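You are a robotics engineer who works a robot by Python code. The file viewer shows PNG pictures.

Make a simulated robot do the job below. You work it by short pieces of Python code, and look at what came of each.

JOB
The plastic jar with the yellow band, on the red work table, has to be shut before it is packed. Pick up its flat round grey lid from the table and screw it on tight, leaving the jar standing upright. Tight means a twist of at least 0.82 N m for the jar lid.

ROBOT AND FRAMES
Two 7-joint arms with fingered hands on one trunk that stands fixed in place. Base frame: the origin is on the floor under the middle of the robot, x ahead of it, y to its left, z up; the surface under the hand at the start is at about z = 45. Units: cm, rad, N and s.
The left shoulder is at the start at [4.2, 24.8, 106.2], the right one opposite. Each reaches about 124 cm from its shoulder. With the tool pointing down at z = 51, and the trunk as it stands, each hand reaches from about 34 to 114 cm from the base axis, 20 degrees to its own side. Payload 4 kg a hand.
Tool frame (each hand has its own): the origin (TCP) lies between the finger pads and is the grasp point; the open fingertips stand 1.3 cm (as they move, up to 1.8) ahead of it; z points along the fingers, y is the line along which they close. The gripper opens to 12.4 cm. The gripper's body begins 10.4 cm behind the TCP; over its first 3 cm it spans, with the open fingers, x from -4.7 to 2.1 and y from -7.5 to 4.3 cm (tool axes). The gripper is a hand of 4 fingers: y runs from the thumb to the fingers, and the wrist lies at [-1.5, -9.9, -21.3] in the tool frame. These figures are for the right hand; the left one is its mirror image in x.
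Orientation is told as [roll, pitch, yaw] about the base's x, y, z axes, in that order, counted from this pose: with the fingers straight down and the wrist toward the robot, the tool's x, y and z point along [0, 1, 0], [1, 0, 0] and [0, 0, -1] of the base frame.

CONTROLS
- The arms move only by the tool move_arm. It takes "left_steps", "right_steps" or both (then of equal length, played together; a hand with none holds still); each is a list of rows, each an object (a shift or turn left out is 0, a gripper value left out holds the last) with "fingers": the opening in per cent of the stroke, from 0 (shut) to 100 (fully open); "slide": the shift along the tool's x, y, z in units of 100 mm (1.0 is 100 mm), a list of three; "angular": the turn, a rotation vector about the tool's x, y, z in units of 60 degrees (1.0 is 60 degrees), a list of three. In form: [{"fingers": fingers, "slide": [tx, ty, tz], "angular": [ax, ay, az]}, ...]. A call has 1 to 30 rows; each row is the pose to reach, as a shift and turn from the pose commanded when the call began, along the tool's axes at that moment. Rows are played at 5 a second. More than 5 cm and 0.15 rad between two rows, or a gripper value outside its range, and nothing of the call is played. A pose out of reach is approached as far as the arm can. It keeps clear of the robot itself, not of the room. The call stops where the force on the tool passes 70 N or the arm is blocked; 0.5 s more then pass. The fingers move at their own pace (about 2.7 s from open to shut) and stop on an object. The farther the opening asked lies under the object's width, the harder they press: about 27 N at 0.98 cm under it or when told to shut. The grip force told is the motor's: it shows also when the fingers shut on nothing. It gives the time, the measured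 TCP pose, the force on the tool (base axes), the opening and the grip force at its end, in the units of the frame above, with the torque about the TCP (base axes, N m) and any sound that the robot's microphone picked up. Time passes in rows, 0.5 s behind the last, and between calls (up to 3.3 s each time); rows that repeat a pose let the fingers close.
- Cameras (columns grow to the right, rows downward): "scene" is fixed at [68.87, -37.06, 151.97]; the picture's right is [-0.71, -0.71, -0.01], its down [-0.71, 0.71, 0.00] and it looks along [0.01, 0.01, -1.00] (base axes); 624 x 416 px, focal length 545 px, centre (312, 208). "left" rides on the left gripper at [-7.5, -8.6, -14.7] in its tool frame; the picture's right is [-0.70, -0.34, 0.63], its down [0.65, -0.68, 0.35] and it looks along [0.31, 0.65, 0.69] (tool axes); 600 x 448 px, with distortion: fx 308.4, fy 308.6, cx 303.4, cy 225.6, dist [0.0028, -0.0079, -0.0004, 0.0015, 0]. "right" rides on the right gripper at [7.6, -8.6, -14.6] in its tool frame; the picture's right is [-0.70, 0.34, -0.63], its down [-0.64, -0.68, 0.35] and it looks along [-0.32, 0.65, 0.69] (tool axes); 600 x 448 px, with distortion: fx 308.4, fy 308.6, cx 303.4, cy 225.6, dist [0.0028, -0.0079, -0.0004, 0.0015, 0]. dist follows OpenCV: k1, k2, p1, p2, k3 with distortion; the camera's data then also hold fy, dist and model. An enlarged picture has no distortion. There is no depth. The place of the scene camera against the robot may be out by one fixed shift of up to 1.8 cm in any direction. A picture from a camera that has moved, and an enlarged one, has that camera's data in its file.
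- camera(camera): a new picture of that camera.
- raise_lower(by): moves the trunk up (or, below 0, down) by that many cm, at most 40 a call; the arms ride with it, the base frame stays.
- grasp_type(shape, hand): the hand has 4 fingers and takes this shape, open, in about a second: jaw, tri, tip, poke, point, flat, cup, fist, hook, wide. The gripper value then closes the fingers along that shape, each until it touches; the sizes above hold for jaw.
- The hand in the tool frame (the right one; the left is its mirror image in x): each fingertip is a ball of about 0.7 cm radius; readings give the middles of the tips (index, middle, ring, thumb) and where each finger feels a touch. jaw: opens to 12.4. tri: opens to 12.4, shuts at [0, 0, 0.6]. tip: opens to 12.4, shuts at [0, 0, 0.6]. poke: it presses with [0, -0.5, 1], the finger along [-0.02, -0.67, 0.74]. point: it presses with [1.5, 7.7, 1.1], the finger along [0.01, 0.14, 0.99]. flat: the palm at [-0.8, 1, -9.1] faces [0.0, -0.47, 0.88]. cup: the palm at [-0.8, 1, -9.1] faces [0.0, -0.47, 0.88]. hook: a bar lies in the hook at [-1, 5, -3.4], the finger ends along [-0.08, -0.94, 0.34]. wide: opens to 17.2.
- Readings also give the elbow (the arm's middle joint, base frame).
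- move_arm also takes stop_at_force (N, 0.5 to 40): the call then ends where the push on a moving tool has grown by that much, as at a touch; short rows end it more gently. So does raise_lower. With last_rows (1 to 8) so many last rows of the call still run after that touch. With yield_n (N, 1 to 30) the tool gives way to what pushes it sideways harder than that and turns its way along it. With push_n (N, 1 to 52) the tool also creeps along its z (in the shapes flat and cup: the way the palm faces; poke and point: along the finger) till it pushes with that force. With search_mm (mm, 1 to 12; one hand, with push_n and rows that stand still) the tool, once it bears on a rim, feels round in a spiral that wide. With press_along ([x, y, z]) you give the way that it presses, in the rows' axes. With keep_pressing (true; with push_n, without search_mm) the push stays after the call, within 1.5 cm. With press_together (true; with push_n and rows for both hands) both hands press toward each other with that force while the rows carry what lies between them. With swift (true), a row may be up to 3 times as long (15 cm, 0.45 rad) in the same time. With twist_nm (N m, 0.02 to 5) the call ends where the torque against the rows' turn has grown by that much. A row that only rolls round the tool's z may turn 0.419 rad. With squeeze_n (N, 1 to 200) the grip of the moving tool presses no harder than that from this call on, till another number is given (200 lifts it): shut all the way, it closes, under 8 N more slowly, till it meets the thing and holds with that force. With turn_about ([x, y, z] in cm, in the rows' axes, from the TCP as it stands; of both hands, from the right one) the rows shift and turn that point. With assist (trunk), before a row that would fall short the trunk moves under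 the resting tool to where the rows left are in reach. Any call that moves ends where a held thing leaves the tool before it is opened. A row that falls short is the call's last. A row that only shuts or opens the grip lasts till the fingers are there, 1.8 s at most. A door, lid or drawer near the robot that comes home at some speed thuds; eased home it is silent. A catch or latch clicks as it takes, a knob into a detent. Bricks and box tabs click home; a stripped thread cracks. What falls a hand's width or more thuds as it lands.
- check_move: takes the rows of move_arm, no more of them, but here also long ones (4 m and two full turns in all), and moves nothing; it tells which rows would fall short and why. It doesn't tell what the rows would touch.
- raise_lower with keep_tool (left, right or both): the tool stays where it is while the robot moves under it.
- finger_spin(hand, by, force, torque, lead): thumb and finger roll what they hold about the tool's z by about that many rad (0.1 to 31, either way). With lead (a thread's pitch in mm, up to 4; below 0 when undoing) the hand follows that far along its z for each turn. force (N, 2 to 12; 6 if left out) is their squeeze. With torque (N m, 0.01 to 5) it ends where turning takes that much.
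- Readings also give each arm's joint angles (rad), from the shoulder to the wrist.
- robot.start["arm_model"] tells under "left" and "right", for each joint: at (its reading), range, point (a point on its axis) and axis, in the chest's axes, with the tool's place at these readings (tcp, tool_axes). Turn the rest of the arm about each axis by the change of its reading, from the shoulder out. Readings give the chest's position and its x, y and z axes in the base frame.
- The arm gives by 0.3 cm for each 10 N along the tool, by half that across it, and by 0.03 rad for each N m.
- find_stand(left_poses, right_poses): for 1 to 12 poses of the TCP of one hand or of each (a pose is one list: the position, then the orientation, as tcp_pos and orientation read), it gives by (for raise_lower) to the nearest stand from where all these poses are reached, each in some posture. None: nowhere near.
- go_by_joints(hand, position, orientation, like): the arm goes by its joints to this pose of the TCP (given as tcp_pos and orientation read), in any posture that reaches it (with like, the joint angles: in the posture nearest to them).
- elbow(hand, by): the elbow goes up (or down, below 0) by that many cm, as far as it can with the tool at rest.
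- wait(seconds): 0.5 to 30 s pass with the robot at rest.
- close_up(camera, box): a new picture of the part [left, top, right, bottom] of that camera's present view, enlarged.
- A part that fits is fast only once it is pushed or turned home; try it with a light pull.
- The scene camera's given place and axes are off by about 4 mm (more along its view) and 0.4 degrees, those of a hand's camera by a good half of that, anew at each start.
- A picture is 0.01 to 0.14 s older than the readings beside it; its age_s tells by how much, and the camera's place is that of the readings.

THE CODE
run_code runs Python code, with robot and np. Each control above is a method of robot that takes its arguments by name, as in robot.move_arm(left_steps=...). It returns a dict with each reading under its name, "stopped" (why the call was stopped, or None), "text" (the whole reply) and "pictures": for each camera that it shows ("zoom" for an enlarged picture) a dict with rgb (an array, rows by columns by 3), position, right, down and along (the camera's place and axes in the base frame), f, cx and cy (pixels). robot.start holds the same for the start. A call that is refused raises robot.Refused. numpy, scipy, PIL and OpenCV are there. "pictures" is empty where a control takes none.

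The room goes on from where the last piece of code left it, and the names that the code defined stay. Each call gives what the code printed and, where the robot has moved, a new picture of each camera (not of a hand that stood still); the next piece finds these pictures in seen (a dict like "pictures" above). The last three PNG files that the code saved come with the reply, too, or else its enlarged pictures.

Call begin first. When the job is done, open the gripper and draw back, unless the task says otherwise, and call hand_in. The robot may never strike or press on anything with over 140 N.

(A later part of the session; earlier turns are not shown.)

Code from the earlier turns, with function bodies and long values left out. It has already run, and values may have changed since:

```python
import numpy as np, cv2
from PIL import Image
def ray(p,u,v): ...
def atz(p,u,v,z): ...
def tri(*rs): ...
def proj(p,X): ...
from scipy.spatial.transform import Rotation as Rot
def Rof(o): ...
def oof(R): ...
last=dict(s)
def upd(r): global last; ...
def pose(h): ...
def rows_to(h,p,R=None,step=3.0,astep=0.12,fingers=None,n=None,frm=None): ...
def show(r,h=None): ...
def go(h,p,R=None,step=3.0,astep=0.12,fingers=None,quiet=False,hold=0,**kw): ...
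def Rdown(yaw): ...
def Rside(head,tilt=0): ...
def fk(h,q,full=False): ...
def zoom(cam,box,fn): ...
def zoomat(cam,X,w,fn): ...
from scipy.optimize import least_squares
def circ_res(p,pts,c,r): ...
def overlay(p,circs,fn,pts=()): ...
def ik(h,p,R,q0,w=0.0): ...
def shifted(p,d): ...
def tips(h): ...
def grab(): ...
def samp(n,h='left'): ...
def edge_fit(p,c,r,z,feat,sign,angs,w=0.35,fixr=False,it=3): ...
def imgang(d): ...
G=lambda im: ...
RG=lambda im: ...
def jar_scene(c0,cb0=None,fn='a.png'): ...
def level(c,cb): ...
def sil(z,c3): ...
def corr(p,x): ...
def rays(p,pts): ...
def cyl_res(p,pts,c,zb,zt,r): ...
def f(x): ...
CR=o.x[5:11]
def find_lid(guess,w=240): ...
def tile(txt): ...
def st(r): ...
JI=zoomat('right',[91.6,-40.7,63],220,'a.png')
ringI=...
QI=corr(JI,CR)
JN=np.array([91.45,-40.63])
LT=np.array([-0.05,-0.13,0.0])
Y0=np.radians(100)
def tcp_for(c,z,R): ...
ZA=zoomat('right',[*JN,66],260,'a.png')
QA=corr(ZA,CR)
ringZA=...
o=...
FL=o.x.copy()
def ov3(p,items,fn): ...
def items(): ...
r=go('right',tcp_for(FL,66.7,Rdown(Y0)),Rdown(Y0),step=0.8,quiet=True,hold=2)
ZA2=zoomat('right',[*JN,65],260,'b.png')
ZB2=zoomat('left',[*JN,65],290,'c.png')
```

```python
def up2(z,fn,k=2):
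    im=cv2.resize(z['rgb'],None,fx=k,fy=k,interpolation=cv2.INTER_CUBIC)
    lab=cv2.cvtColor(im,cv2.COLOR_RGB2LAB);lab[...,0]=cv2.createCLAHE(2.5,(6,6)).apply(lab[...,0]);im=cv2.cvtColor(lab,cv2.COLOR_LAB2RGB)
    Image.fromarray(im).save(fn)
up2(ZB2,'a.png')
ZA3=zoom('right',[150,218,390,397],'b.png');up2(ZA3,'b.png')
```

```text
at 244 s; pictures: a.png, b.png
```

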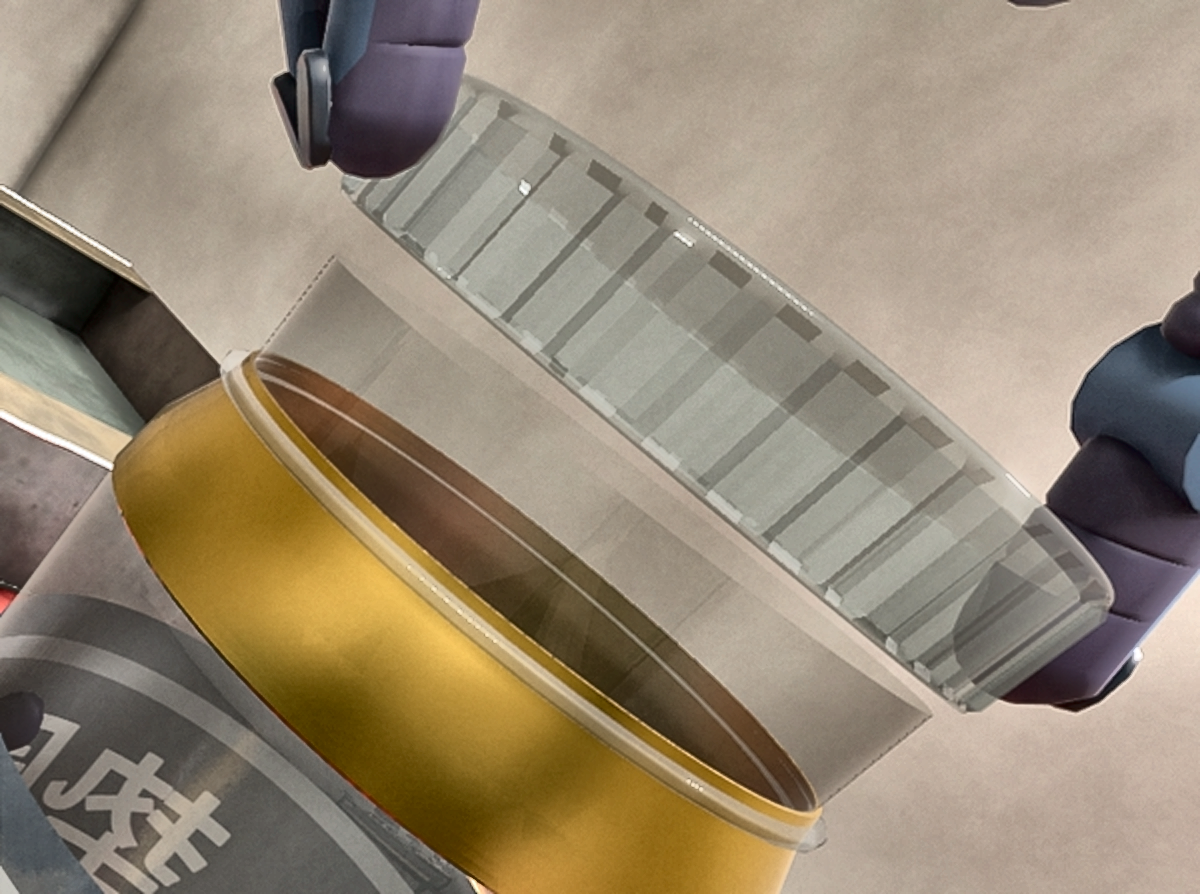

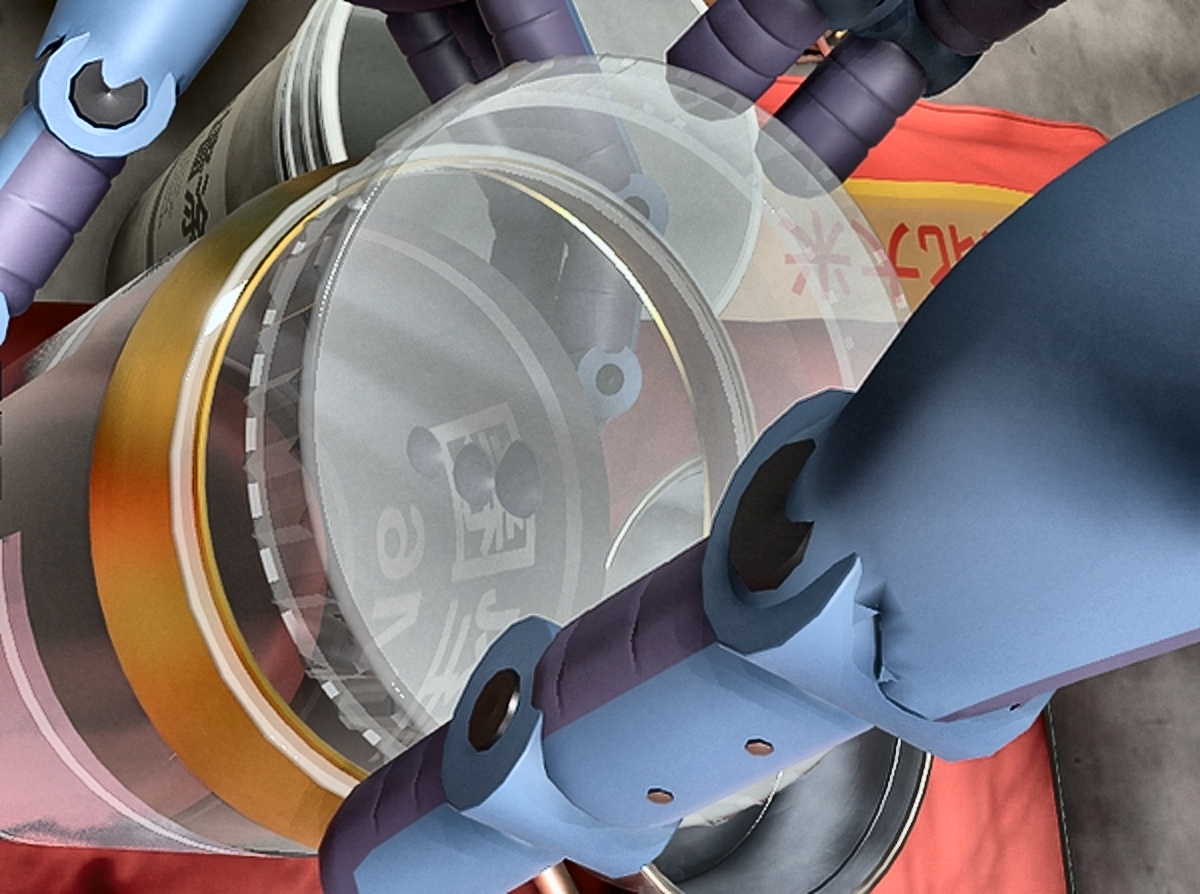

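```python
h2=lambda L:(np.array(L,float)+0.5)/2-0.5
Lb_l=h2([(341,186),(400,250),(500,335),(620,432),(740,531),(860,630),(950,705),(968,712)])
Lt_l=h2([(470,76),(560,122),(690,213),(820,312),(950,417),(1040,503),(1095,565),(1113,597)])
F_l=h2([(221,368),(245,425),(320,510),(410,590),(520,675),(620,745),(720,812),(800,851),(826,838),(232,351)])
N_l=h2([(335,255),(932,713),(400,320),(520,415),(640,508),(760,595),(870,672),(450,322),(620,440),(780,570)])
F_r=h2([(168,480),(178,385),(205,310),(250,245),(300,195),(440,143),(520,150),(600,185),(680,255),(735,350),(755,430),(178,570),(215,670),(270,745),(335,795)])
Lb_r=h2([(245,440),(252,350),(275,275),(255,560),(290,650),(335,715),(375,755)])
Lt_r=h2([(300,430),(310,320),(340,230),(560,60),(640,55),(720,80),(800,140),(860,220),(905,310),(320,570),(360,665),(410,725)])
AA=np.linspace(0,2*np.pi,721)
def cdist(p,pts,c,R,r):
    uv=proj(p,c+r*(np.outer(np.cos(AA),R[:,0])+np.outer(np.sin(AA),R[:,1])))
    a=uv[:-1];b=uv[1:]-a;d=pts[:,None]-a[None];t=np.clip((d*b).sum(2)/(b*b).sum(1),0,1)
    e=d-t[...,None]*b;n=np.linalg.norm(e,axis=2);i=n.argmin(1);k=np.arange(len(pts))
    sg=np.sign(b[i,0]*e[k,i,1]-b[i,1]*e[k,i,0]);return n[k,i]*sg
QR=corr(ZA3,CR)
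def unpack(x):
    Rj=Rot.from_rotvec([x[3],x[4],0]).as_matrix();Rl=Rot.from_rotvec([x[11],x[12],0]).as_matrix()
    return dict(F=(x[:3],Rj,x[5]),N=(x[:3]+Rj[:,2]*x[6],Rj,x[7]),Lb=(x[8:11],Rl,x[13]),Lt=(x[8:11]+Rl[:,2]*x[14],Rl,x[15])),corr(ZB2,x[16:22])
def f(x):
    u,QL=unpack(x)
    return np.r_[cdist(QL,Lb_l,*u['Lb']),cdist(QL,Lt_l,*u['Lt']),cdist(QL,F_l,*u['F']),cdist(QL,N_l,*u['N']),cdist(QR,F_r,*u['F']),cdist(QR,Lb_r,*u['Lb']),cdist(QR,Lt_r,*u['Lt']),
        x[3:5]/0.01,x[16:19]/0.3,x[19:22]/0.006,(x[13]-4.43)/0.03,(x[14]-1.4)/0.08]
x0=np.r_[91.4,-40.6,63.3,0,0,4.33,1.45,4.08,91.4,-40.55,65.3,0,0,4.43,1.4,4.36,np.zeros(6)]
o=least_squares(f,x0,loss='soft_l1',f_scale=1.0);x=o.x;u,QL=unpack(x)
for k,(c_,R_,r_) in u.items(): print(k,c_.round(2),'axis',np.degrees(R_[:2,2]).round(2),round(r_,3))
print(x[16:].round(3),np.abs(o.fun).mean(),np.abs(o.fun).max())
p,R=pose('right');print('lid bottom in tool',(R.T@(u['Lb'][0]-p)).round(2),'top',(R.T@(u['Lt'][0]-p)).round(2))
it=[(*u['F'],(255,0,255)),(*u['N'],(0,0,255)),(*u['Lb'],(0,255,255)),(*u['Lt'],(0,255,0))]
ov3(QL,it,'a.png');ov3(QR,it,'b.png')
```

```text
F [ 91.72 -40.44  63.14] axis [-0.19  0.22] 4.421
N [ 91.71 -40.43  64.86] axis [-0.19  0.22] 4.164
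Lb [ 91.71 -40.32  65.17] axis [ 1.81 -2.93] 4.433
Lt [ 91.75 -40.39  66.61] axis [ 1.81 -2.93] 4.411
[ 0.071 -0.157 -0.289 -0.001 -0.003  0.004] 0.6788993183691943 3.0441533037520707
lid bottom in tool [-0.38  0.04  1.49] top [-0.41 -0.04  0.06]
at 244 s; pictures: a.png, b.png
```

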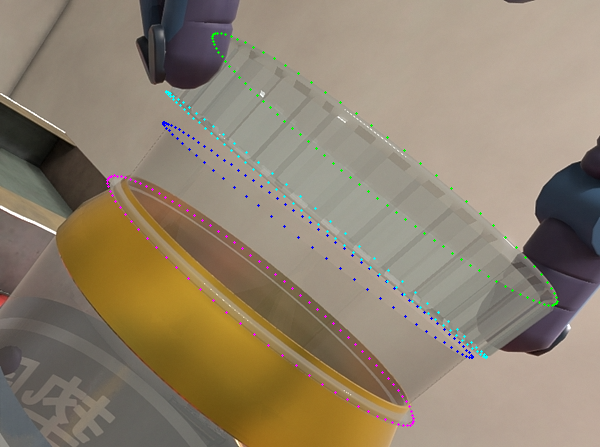

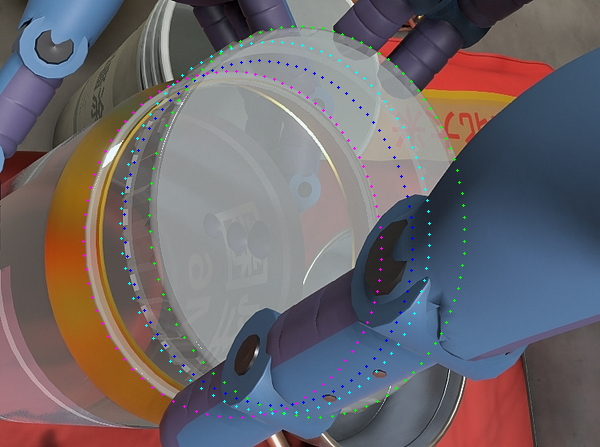

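```python
p,R=pose('right')
ax=u['Lb'][1][:,2];lc=u['Lb'][0]
LAX=R.T@ax;LB_T=R.T@(lc-p)
Rr=Rot.from_rotvec(np.cross(ax,[0,0,1])).as_matrix()
Rn=Rr@R;JN=u['N'][0][:2].copy()
pn=np.array([*JN,65.35])-Rn@LB_T
r=go('right',pn,Rn,step=0.3,astep=0.02,quiet=True,hold=2);st(r);print(pn,oof(Rn))
ZB3=zoomat('left',[*JN,65],290,'a.png');up2(ZB3,'a.png');print(ZB3['position'])
ZA3=zoom('right',[150,218,390,397],'b.png');up2(ZA3,'b.png')
```

```text
245.0 None [91.37, -40.42, 66.91] [-0.022, 0.054, 1.738] 8.51 3.1 [[0.62, 4.15, 0.55], [-0.86, 4.19, 0.46], None, [0.07, -4.47, 0.09]] [-0.11, 0.05, 0.34] [0.0, 0.01, 0.02]
[ 91.2959458  -40.4628316   66.83180219] [-0.02517223  0.05381989  1.74642534]
[ 75.82 -36.61  65.25]
at 245 s; pictures: scene, right, a.png, b.png
```

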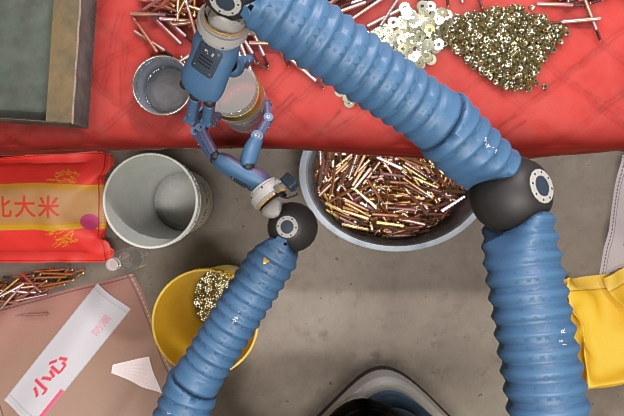

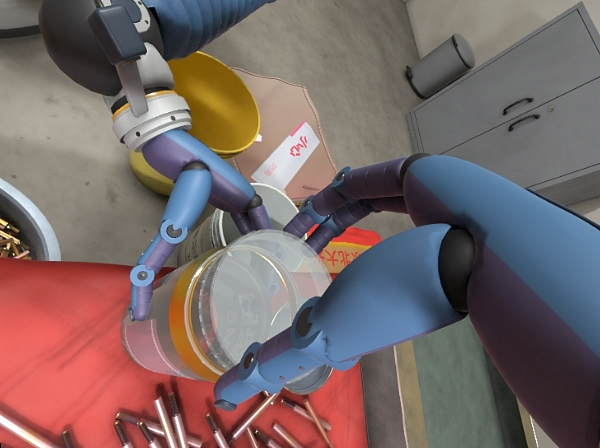

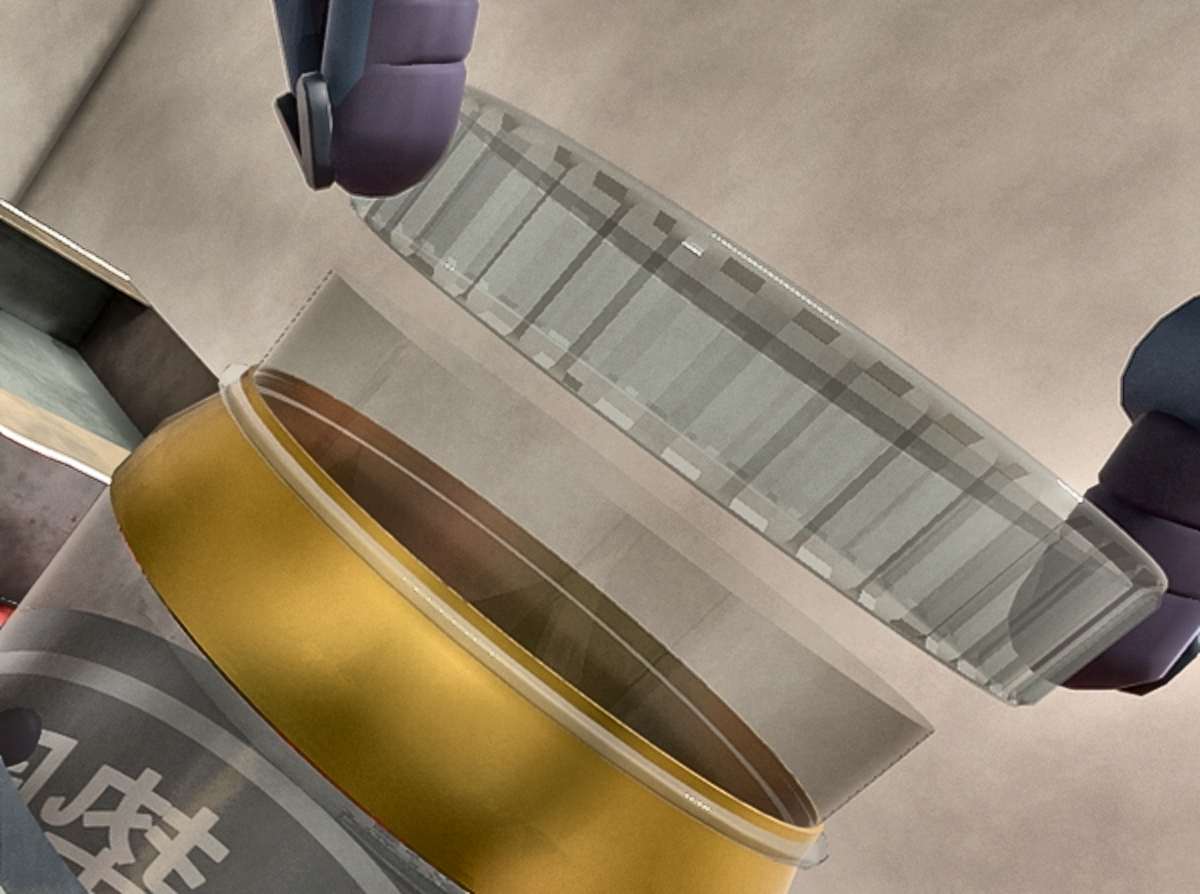

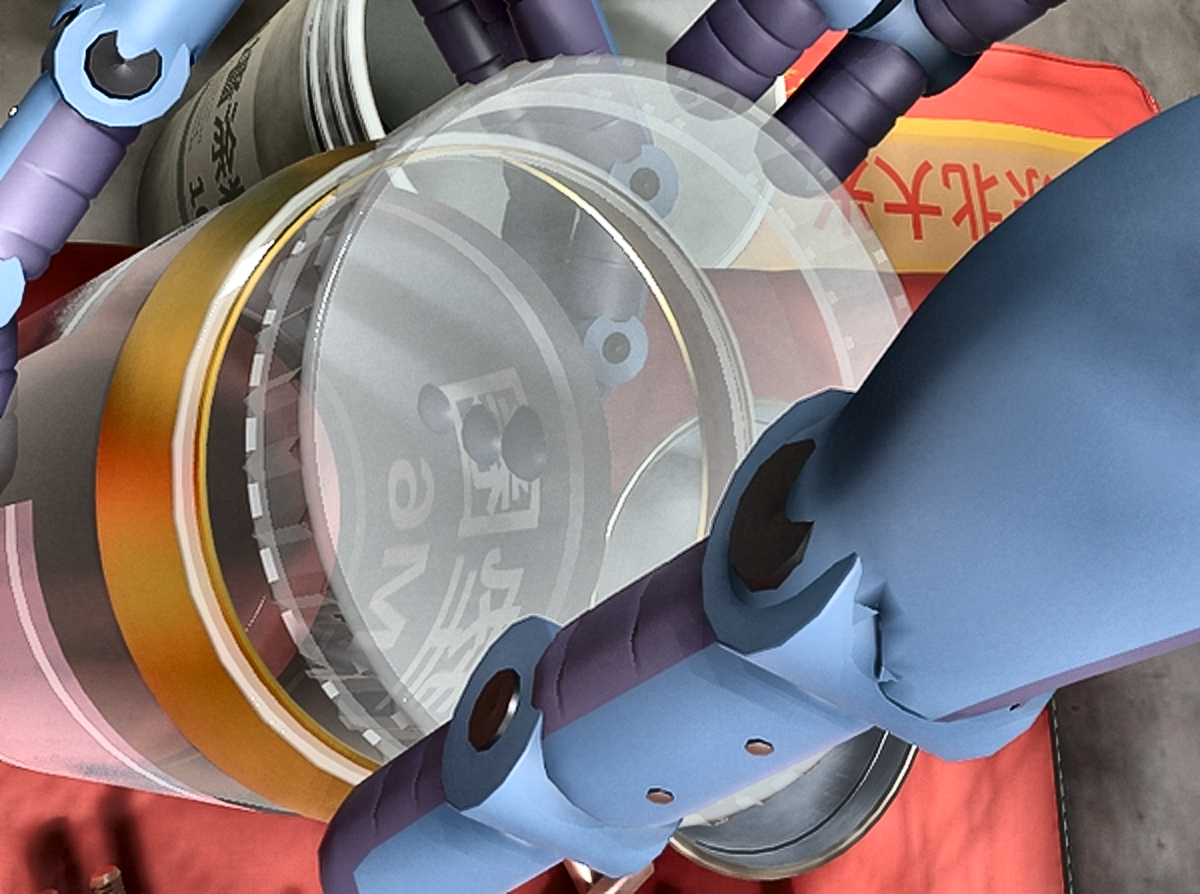

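```python
Lb_l=h2([(350,203),(400,252),(480,315),(600,410),(720,503),(850,597),(960,673),(1015,705),(510,305),(650,405),(780,508)])
Lt_l=h2([(470,88),(560,133),(715,230),(840,315),(960,405),(1080,497),(1150,563),(1167,590),(640,232),(800,350),(960,468)])
F_l=h2([(218,382),(245,445),(320,530),(410,610),(520,693),(620,763),(720,828),(800,868),(828,855),(232,366)])
N_l=h2([(331,271),(934,731),(400,335),(520,432),(640,525),(760,612),(870,690),(450,338),(620,455),(780,585)])
F_r=h2([(171,470),(180,385),(208,300),(250,235),(305,183),(440,138),(520,143),(600,177),(680,250),(735,345),(755,430),(180,570),(215,660),(270,735),(335,783)])
QR=corr(ZA3,CR)
def unpack(x):
    Rj=Rot.from_rotvec([x[3],x[4],0]).as_matrix();Rl=Rot.from_rotvec([x[11],x[12],0]).as_matrix()
    return dict(F=(x[:3],Rj,x[5]),N=(x[:3]+Rj[:,2]*x[6],Rj,x[7]),Lb=(x[8:11],Rl,x[13]),Lt=(x[8:11]+Rl[:,2]*x[14],Rl,x[15])),corr(ZB3,x[16:22])
x0=np.r_[91.6,-40.5,63.2,0,0,4.4,1.45,4.12,91.6,-40.5,65.4,-0.01,-0.04,4.43,1.45,4.36,np.zeros(6)]
o=least_squares(f,x0,loss='soft_l1',f_scale=1.0);x=o.x;u,QL=unpack(x)
for k,(c_,R_,r_) in u.items(): print(k,c_.round(2),'axis',np.degrees(R_[:2,2]).round(2),round(r_,3))
print(x[16:].round(3),np.abs(o.fun).mean(),np.abs(o.fun).max(),QL['position'])
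p,R=pose('right');print('lid bottom in tool',(R.T@(u['Lb'][0]-p)).round(2),'top',(R.T@(u['Lt'][0]-p)).round(2),'axis',np.degrees(R.T@u['Lb'][1][:,2]))
it=[(*u['F'],(255,0,255)),(*u['N'],(0,0,255)),(*u['Lb'],(0,255,255)),(*u['Lt'],(0,255,0))]
ov3(QL,it,'a.png');ov3(QR,it,'b.png')
```

```text
F [ 91.83 -40.46  62.96] axis [-0.25  0.58] 4.45
N [ 91.82 -40.44  64.69] axis [-0.25  0.58] 4.239
Lb [ 91.78 -40.48  65.35] axis [-1.97  0.56] 4.424
Lt [ 91.73 -40.46  66.89] axis [-1.97  0.56] 4.411
[-0.071 -0.063 -0.276 -0.003 -0.003  0.   ] 0.9456507007299916 4.617460854151692 [ 75.57207164 -36.52298747  65.37843797]
lid bottom in tool [-0.36 -0.04  1.57] top [-0.35 -0.1   0.03] axis [  0.58696055  -2.21379573 -57.24998634]
at 245 s; pictures: a.png, b.png
```

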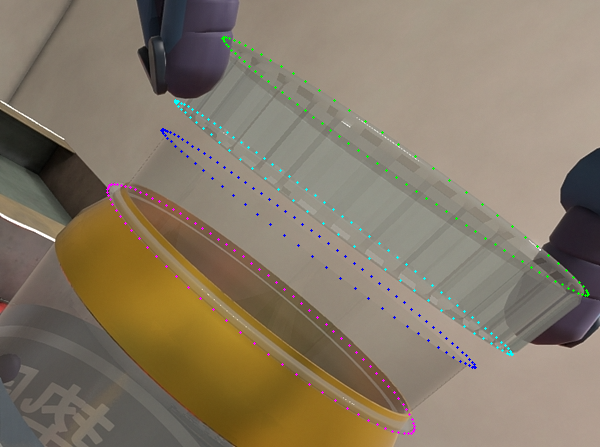

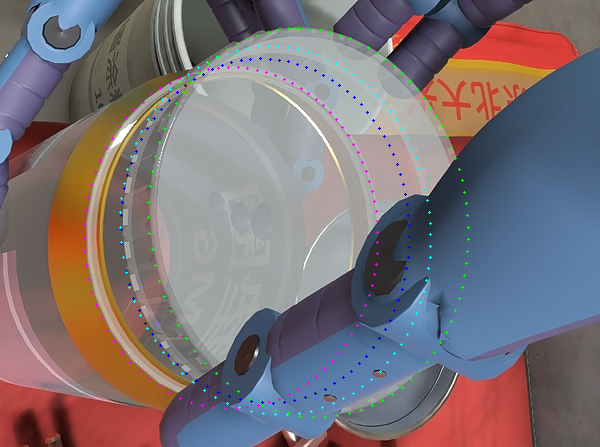

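```python
p,R=pose('right')
ax=u['Lb'][1][:,2];lc=u['Lb'][0];aj=u['N'][1][:,2]
LB_T=R.T@(lc-p)
Rr=Rot.from_rotvec(np.cross(ax,aj)).as_matrix();Rn=Rr@R;JN=u['N'][0][:2].copy()
pn=np.array([*JN,65.1])-Rn@LB_T
r=go('right',pn,Rn,step=0.3,astep=0.02,quiet=True,hold=2);st(r);print(pn,oof(Rn))
ZB4=zoomat('left',[*JN,65],290,'a.png');up2(ZB4,'a.png')
ZA4=zoom('right',[150,218,390,397],'b.png');up2(ZA4,'b.png')
```

```text
245.9 None [91.39, -40.53, 66.73] [0.006, 0.056, 1.74] 8.51 2.9 [[0.55, 4.18, 0.5], [-0.93, 4.2, 0.53], None, [-0.02, -4.56, 0.1]] [-0.32, -0.17, 0.21] [-0.03, 0.0, -0.01]
[ 91.45811116 -40.38881971  66.67081067] [0.00765627 0.04933953 1.73922724]
at 246 s; pictures: scene, a.png, b.png
```

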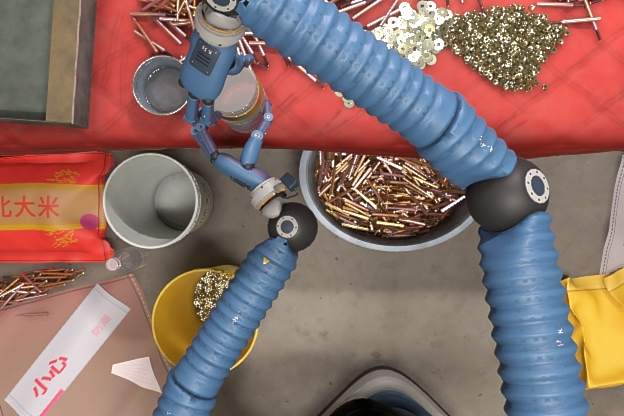

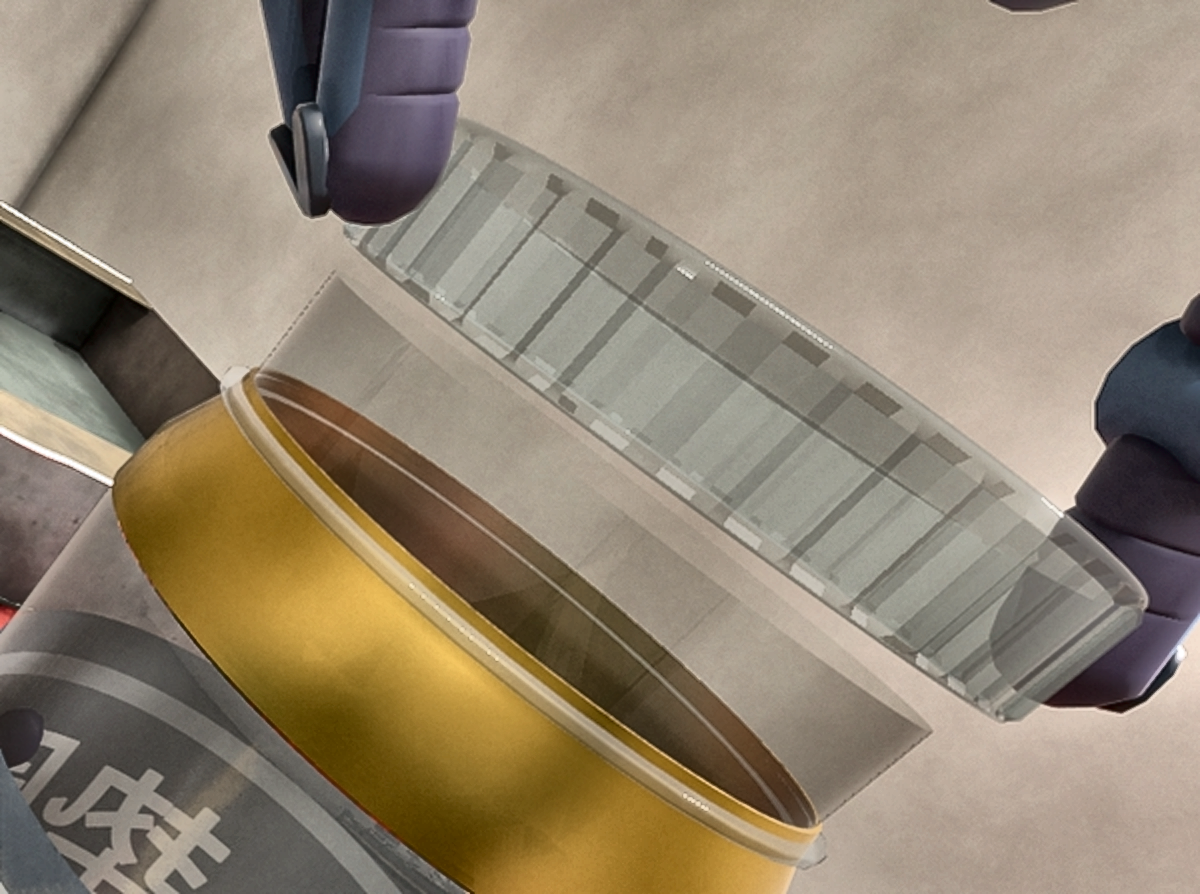

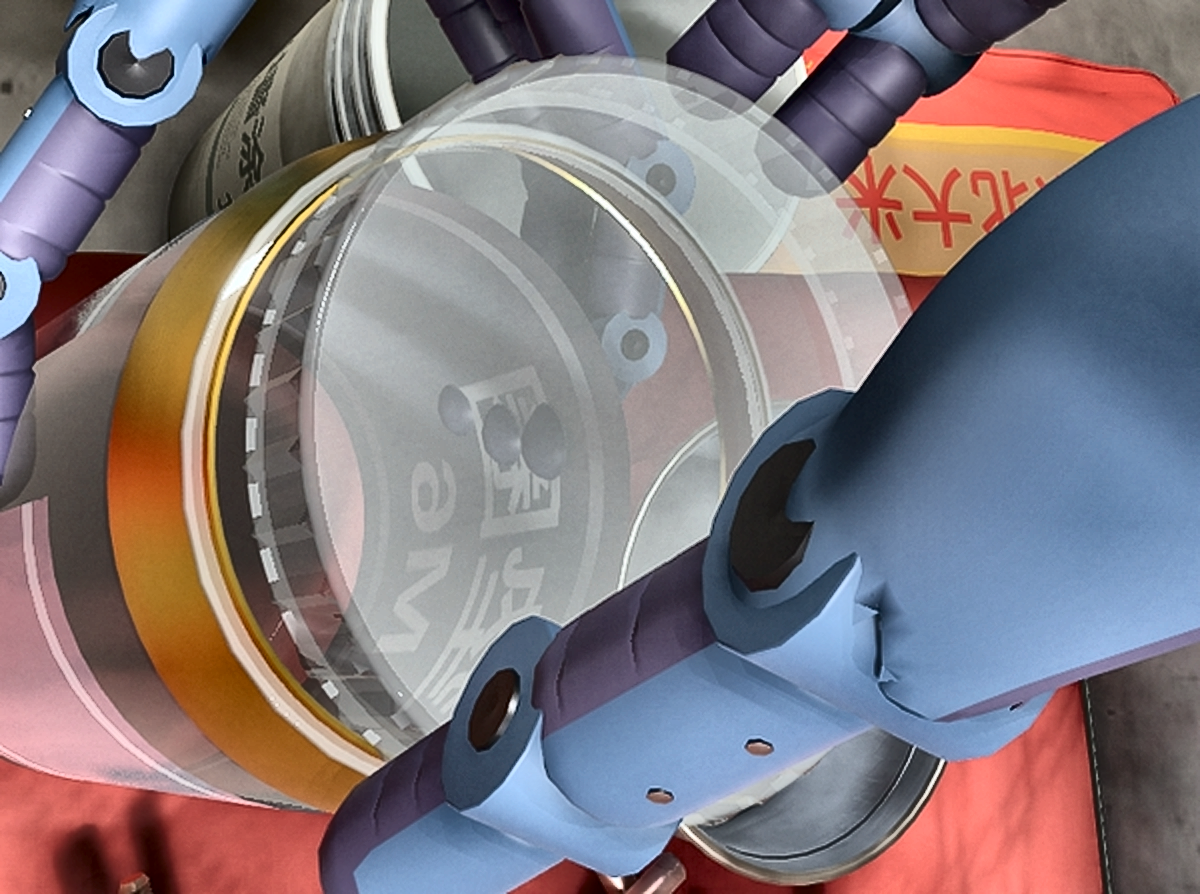

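```python
p,R=pose('right')
def rel(h,dbase,n=1,hold=0,**kw):
    p,R=pose(h);d=R.T@np.array(dbase,float)
    rows=[{'slide':list(map(float,d*i/n/10))} for i in range(1,n+1)];rows+=[rows[-1]]*hold
    return upd(robot.move_arm(**{h+'_steps':rows},**kw))
r=rel('right',[0.03,0.08,-0.1],1,1);st(r)
r=rel('right',[0,0,-1.5],15,0,stop_at_force=1.5);st(r)
ZB5=zoomat('left',[*JN,65],290,'a.png');up2(ZB5,'a.png')
```

```text
246.4 None [91.61, -40.42, 66.54] [0.005, 0.057, 1.739] 8.51 2.8 [[0.61, 4.19, 0.47], [-0.9, 4.16, 0.49], None, [-0.08, -4.52, 0.11]] [0.5, -0.3, -0.2] [0.0, -0.01, 0.02]
249.9 stopped in row 15 (right hand): the force on the tool changed by as much as was asked; the commanded pose now lies on the row's line, as far along as the tool got [91.42, -40.31, 65.48] [0.007, 0.054, 1.739] 8.5 3.1 [[0.73, 4.19, 0.48], [-0.94, 4.27, 0.5], None, [-0.04, -4.49, 0.22]] [-0.3, 0.7, 1.3] [0.05, 0.0, 0.03]
at 250 s; pictures: scene, right, a.png
```

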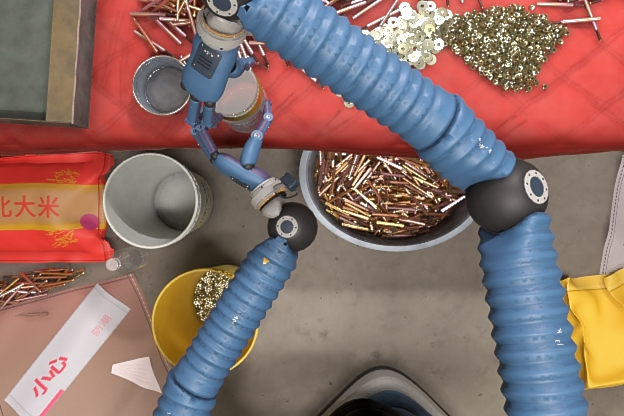

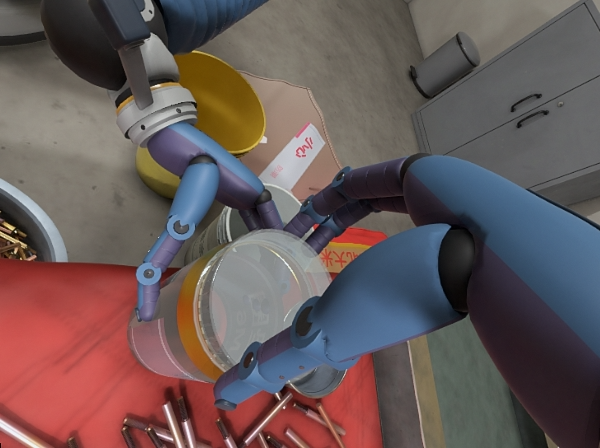

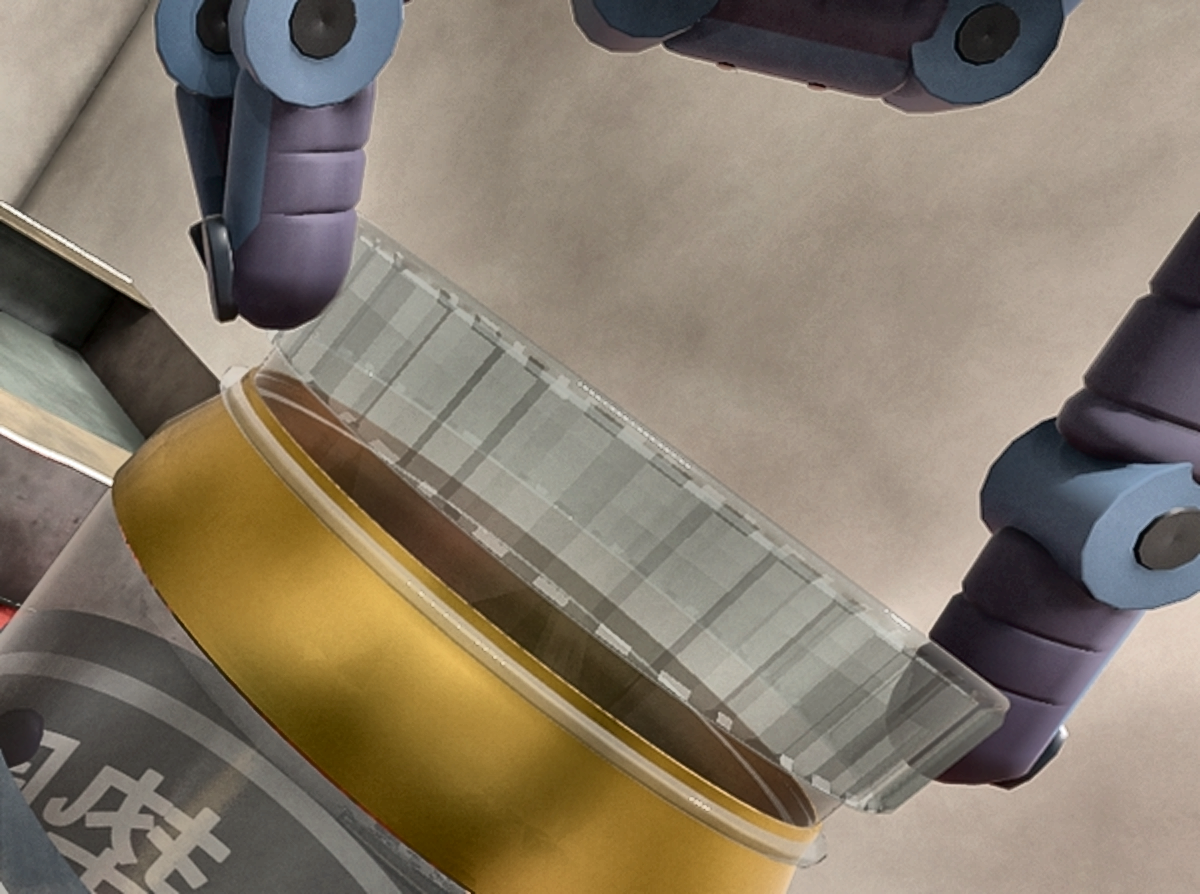

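```python
CT=np.array([-0.2,-0.1,0.7])
def turn_rows(deg,ct,per=0.1,pitch=0.0,hold=0):
    p,R=pose('right');c=p+R@ct;th=np.radians(deg);n=int(np.ceil(abs(th)/per));rows=[]
    for i in range(1,n+1):
        a=-th*i/n;Rz=Rot.from_rotvec([0,0,a]).as_matrix()
        d=Rz@(p-c)+c-p+[0,0,pitch*a/2/np.pi]
        rows.append({'slide':list(map(float,R.T@d/10)),'angular':list(map(float,R.T@np.array([0,0,a])/(np.pi/3)))})
    return rows+[rows[-1]]*hold
def st2(r):
    st(r);print('   L',r['left_tcp_pos'],r.get('left_mean force',r['left_wrist_force']),r['left_moment'],r['left_finger_gap'],r.get('left_touch'),[l for l in r['text'].split('\n') if 'sound' in l or 'heard' in l or 'click' in l])
r=upd(robot.move_arm(right_steps=turn_rows(60,CT,hold=3),push_n=2,twist_nm=0.3));st2(r);print(r['text'][-400:])
ZB5=zoomat('left',[*JN,65],290,'a.png');up2(ZB5,'a.png')
```

```text
252.8 None [91.54, -40.41, 65.39] [0.01, 0.052, 0.702] 8.5 3.0 [[0.7, 4.24, 0.48], [-0.79, 4.22, 0.52], None, [0.01, -4.47, 0.19]] [0.47, 1.03, 1.36] [0.0, 0.03, 0.13]
   L [91.07, -39.5, 55.15] [-0.55, -0.71, 0.74] [0.03, -0.01, -0.11] 8.54 [[-0.92, 4.35, 0.38], [0.77, 4.24, 0.38], [2.35, 4.0, 0.22], [-0.02, -4.81, 0.36]] []
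, 4.24, 0.48], [-0.79, 4.22, 0.52], -, [0.01, -4.47, 0.19]]
right_joint angles: [1.611, 0.859, -0.752, 1.492, 1.368, -1.417, -0.241]
right_elbow: [43.75, -62.26, 69.45]
right joints allow a turn about the tool's z of: [3.316, -2.443]
trunk travel left (down, up): [-2.5, 45.3]
chest position: [7.41, -0.41, 84.28]
chest axes: [[0.8808, 0.0021, -0.4734], [0.0, 1.0, 0.0044], [0.4734, -0.0039, 0.8808]]
at 253 s; pictures: scene, right, a.png
```

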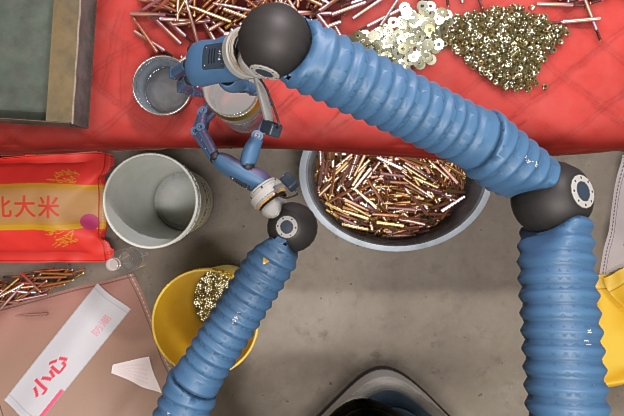

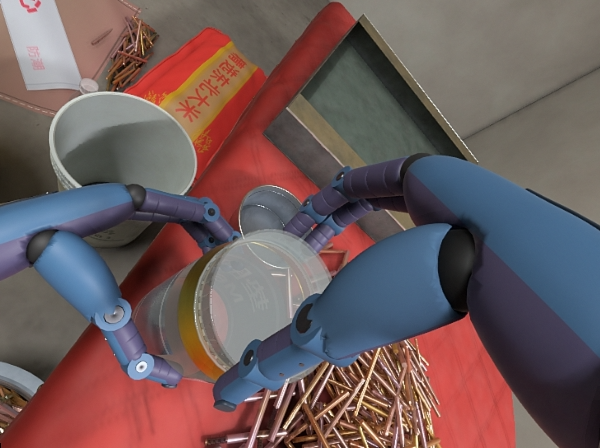

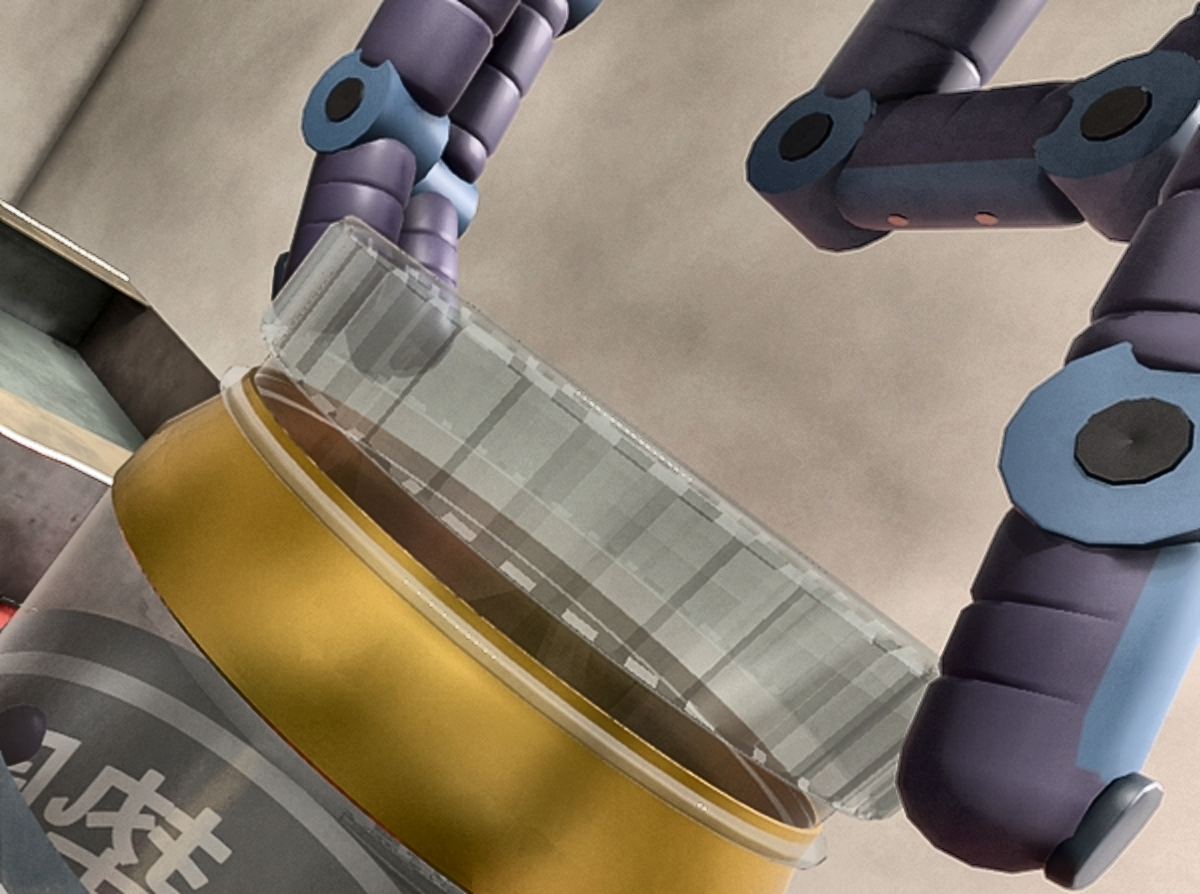

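```python
for k in range(2):
    r=upd(robot.move_arm(right_steps=turn_rows(65,CT,hold=3),push_n=2,twist_nm=0.3));st2(r)
    if r['stopped']: break
print(r['right_joint angles'],r['right_elbow'])
ZB5=zoomat('left',[*JN,65],290,'a.png');up2(ZB5,'a.png')
```

```text
256.2 None [91.86, -40.32, 65.28] [0.013, 0.051, -0.438] 8.51 2.9 [[0.81, 4.24, 0.53], [-0.86, 4.16, 0.57], None, [0.13, -4.43, 0.23]] [1.28, 0.45, 2.16] [0.0, -0.06, 0.06]
   L [91.04, -39.45, 55.16] [-1.25, -0.52, 1.39] [0.04, -0.01, -0.05] 8.53 [[-0.94, 4.29, 0.39], [0.8, 4.29, 0.36], [2.33, 4.03, 0.18], [0.0, -4.86, 0.34]] []
259.4 None [91.9, -40.73, 65.09] [0.013, 0.048, -1.569] 8.49 3.1 [[0.86, 4.22, 0.45], [-0.91, 4.16, 0.51], None, [0.03, -4.44, 0.13]] [0.49, -0.15, 0.96] [0.06, -0.03, 0.06]
   L [91.06, -39.45, 55.15] [-1.02, 1.37, 1.19] [0.04, -0.01, -0.07] 8.52 [[-0.9, 4.28, 0.36], [0.77, 4.24, 0.44], [2.35, 3.95, 0.2], [0.07, -4.76, 0.32]] []
[2.016, 0.773, -1.401, 1.459, 0.993, -2.039, 2.093] [50.04, -58.44, 81.58]
at 259 s; pictures: scene, right, a.png
```

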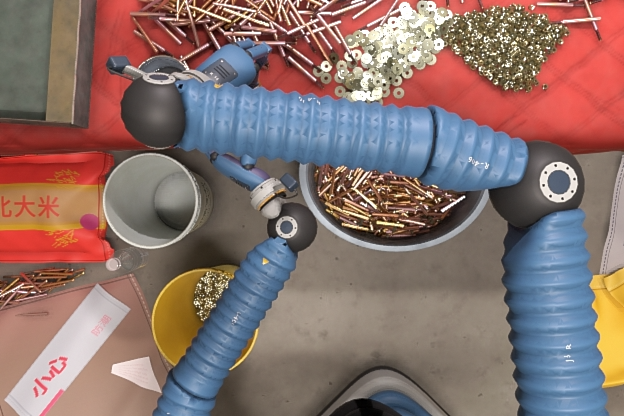

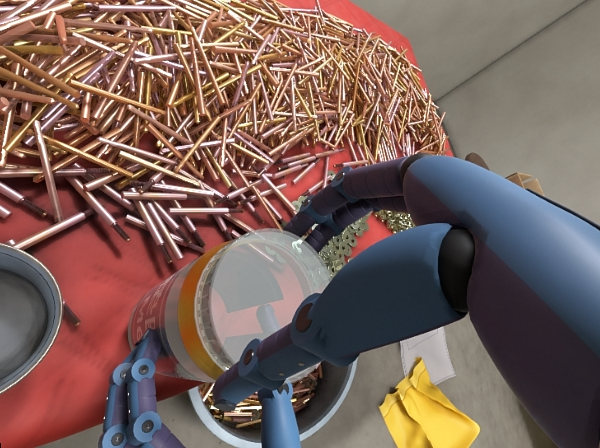

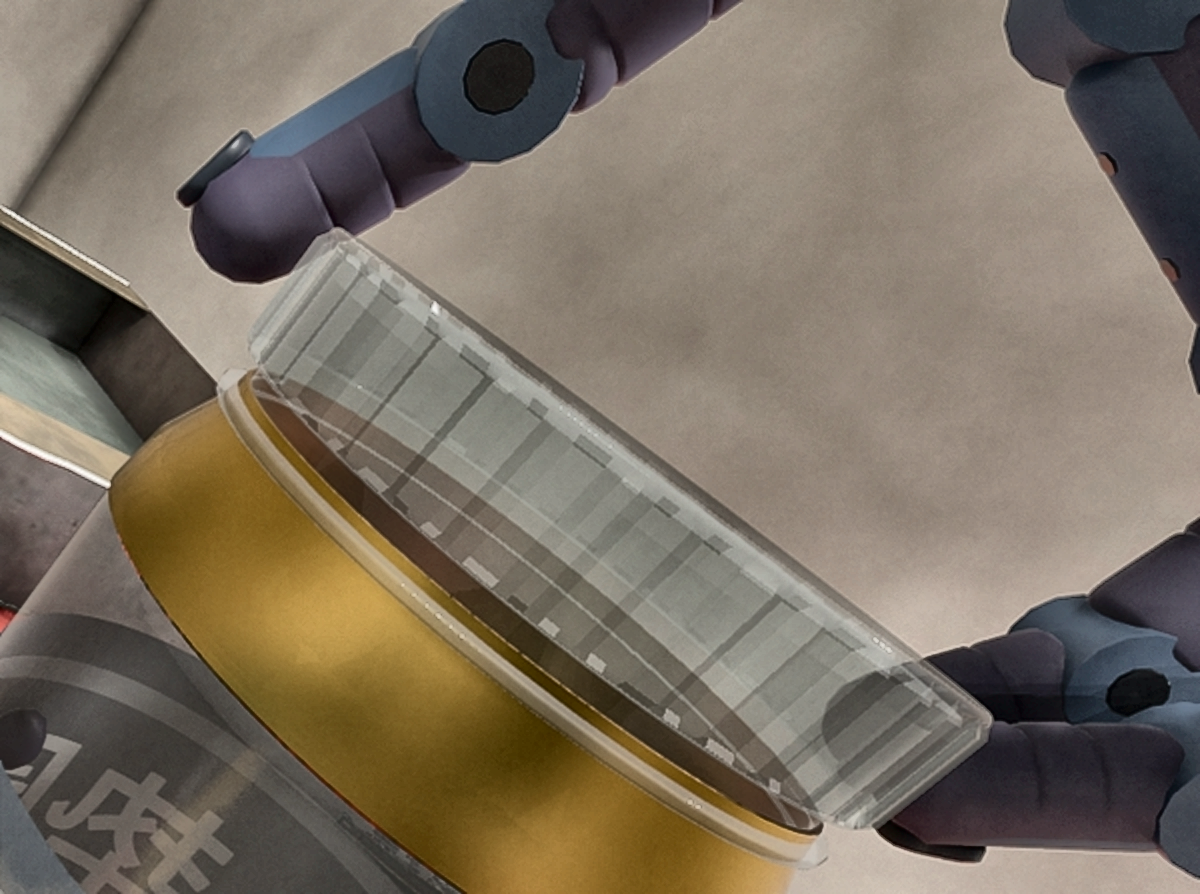

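```python
JC0=np.array([91.68,-40.5]);CT=np.array([-0.15,-0.1,0.0])
def at_lid(yaw,z):
    R=Rdown(np.radians(yaw));return np.array([*JC0,z])-R@CT,R
r=upd(robot.move_arm(right_steps=[{'fingers':76},{'fingers':84},{'fingers':92},{'fingers':92}]));st2(r)
r=go('right',*at_lid(-75,66.5),quiet=True);st(r)
r=go('right',*at_lid(0,66.5),quiet=True);st(r)
r=go('right',*at_lid(80,66.0),quiet=True);st(r)
r=go('right',*at_lid(80,64.85),step=0.4,hold=2,quiet=True,fingers=82);st2(r)
print(r['right_joint angles'],r['right_elbow'])
ZB5=zoomat('left',[*JN,65],330,'a.png');up2(ZB5,'a.png')
```

```text
262.2 None [91.9, -40.73, 65.08] [0.015, 0.045, -1.571] 11.28 0.0 None [0.15, 0.2, 0.41] [0.02, 0.0, 0.04]
   L [91.1, -39.47, 55.14] [0.1, 0.26, 0.88] [0.03, -0.04, -0.01] 8.53 [[-0.95, 4.24, 0.4], [0.81, 4.24, 0.4], [2.4, 3.94, 0.22], [-0.08, -4.77, 0.32]] []
264.0 None [91.75, -40.46, 66.57] [-0.002, 0.005, -1.311] 11.28 0.0 None [-0.2, 0.4, 1.2] [0.04, 0.02, 0.01]
266.6 None [91.85, -40.31, 66.42] [-0.007, -0.003, 0.004] 11.28 0.2 None [0.3, -0.4, -0.4] [0.0, 0.01, 0.02]
269.5 None [91.49, -40.29, 66.03] [0.004, -0.011, 1.392] 11.28 0.0 None [0.1, -0.7, 0.1] [-0.01, 0.0, 0.03]
271.3 None [91.6, -40.57, 64.81] [-0.003, 0.007, 1.392] 10.19 0.0 None [0.2, 0.0, -0.05] [0.0, 0.01, 0.03]
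   L [91.09, -39.47, 55.15] [0.24, -0.27, 1.38] [0.04, -0.01, 0.03] 8.52 [[-0.91, 4.39, 0.37], [0.79, 4.17, 0.37], [2.39, 3.96, 0.15], [-0.03, -4.82, 0.32]] []
[2.018, 0.916, -1.396, 1.293, 2.046, -1.358, -1.049] [44.91, -63.9, 81.47]
at 271 s; pictures: scene, right, a.png
```

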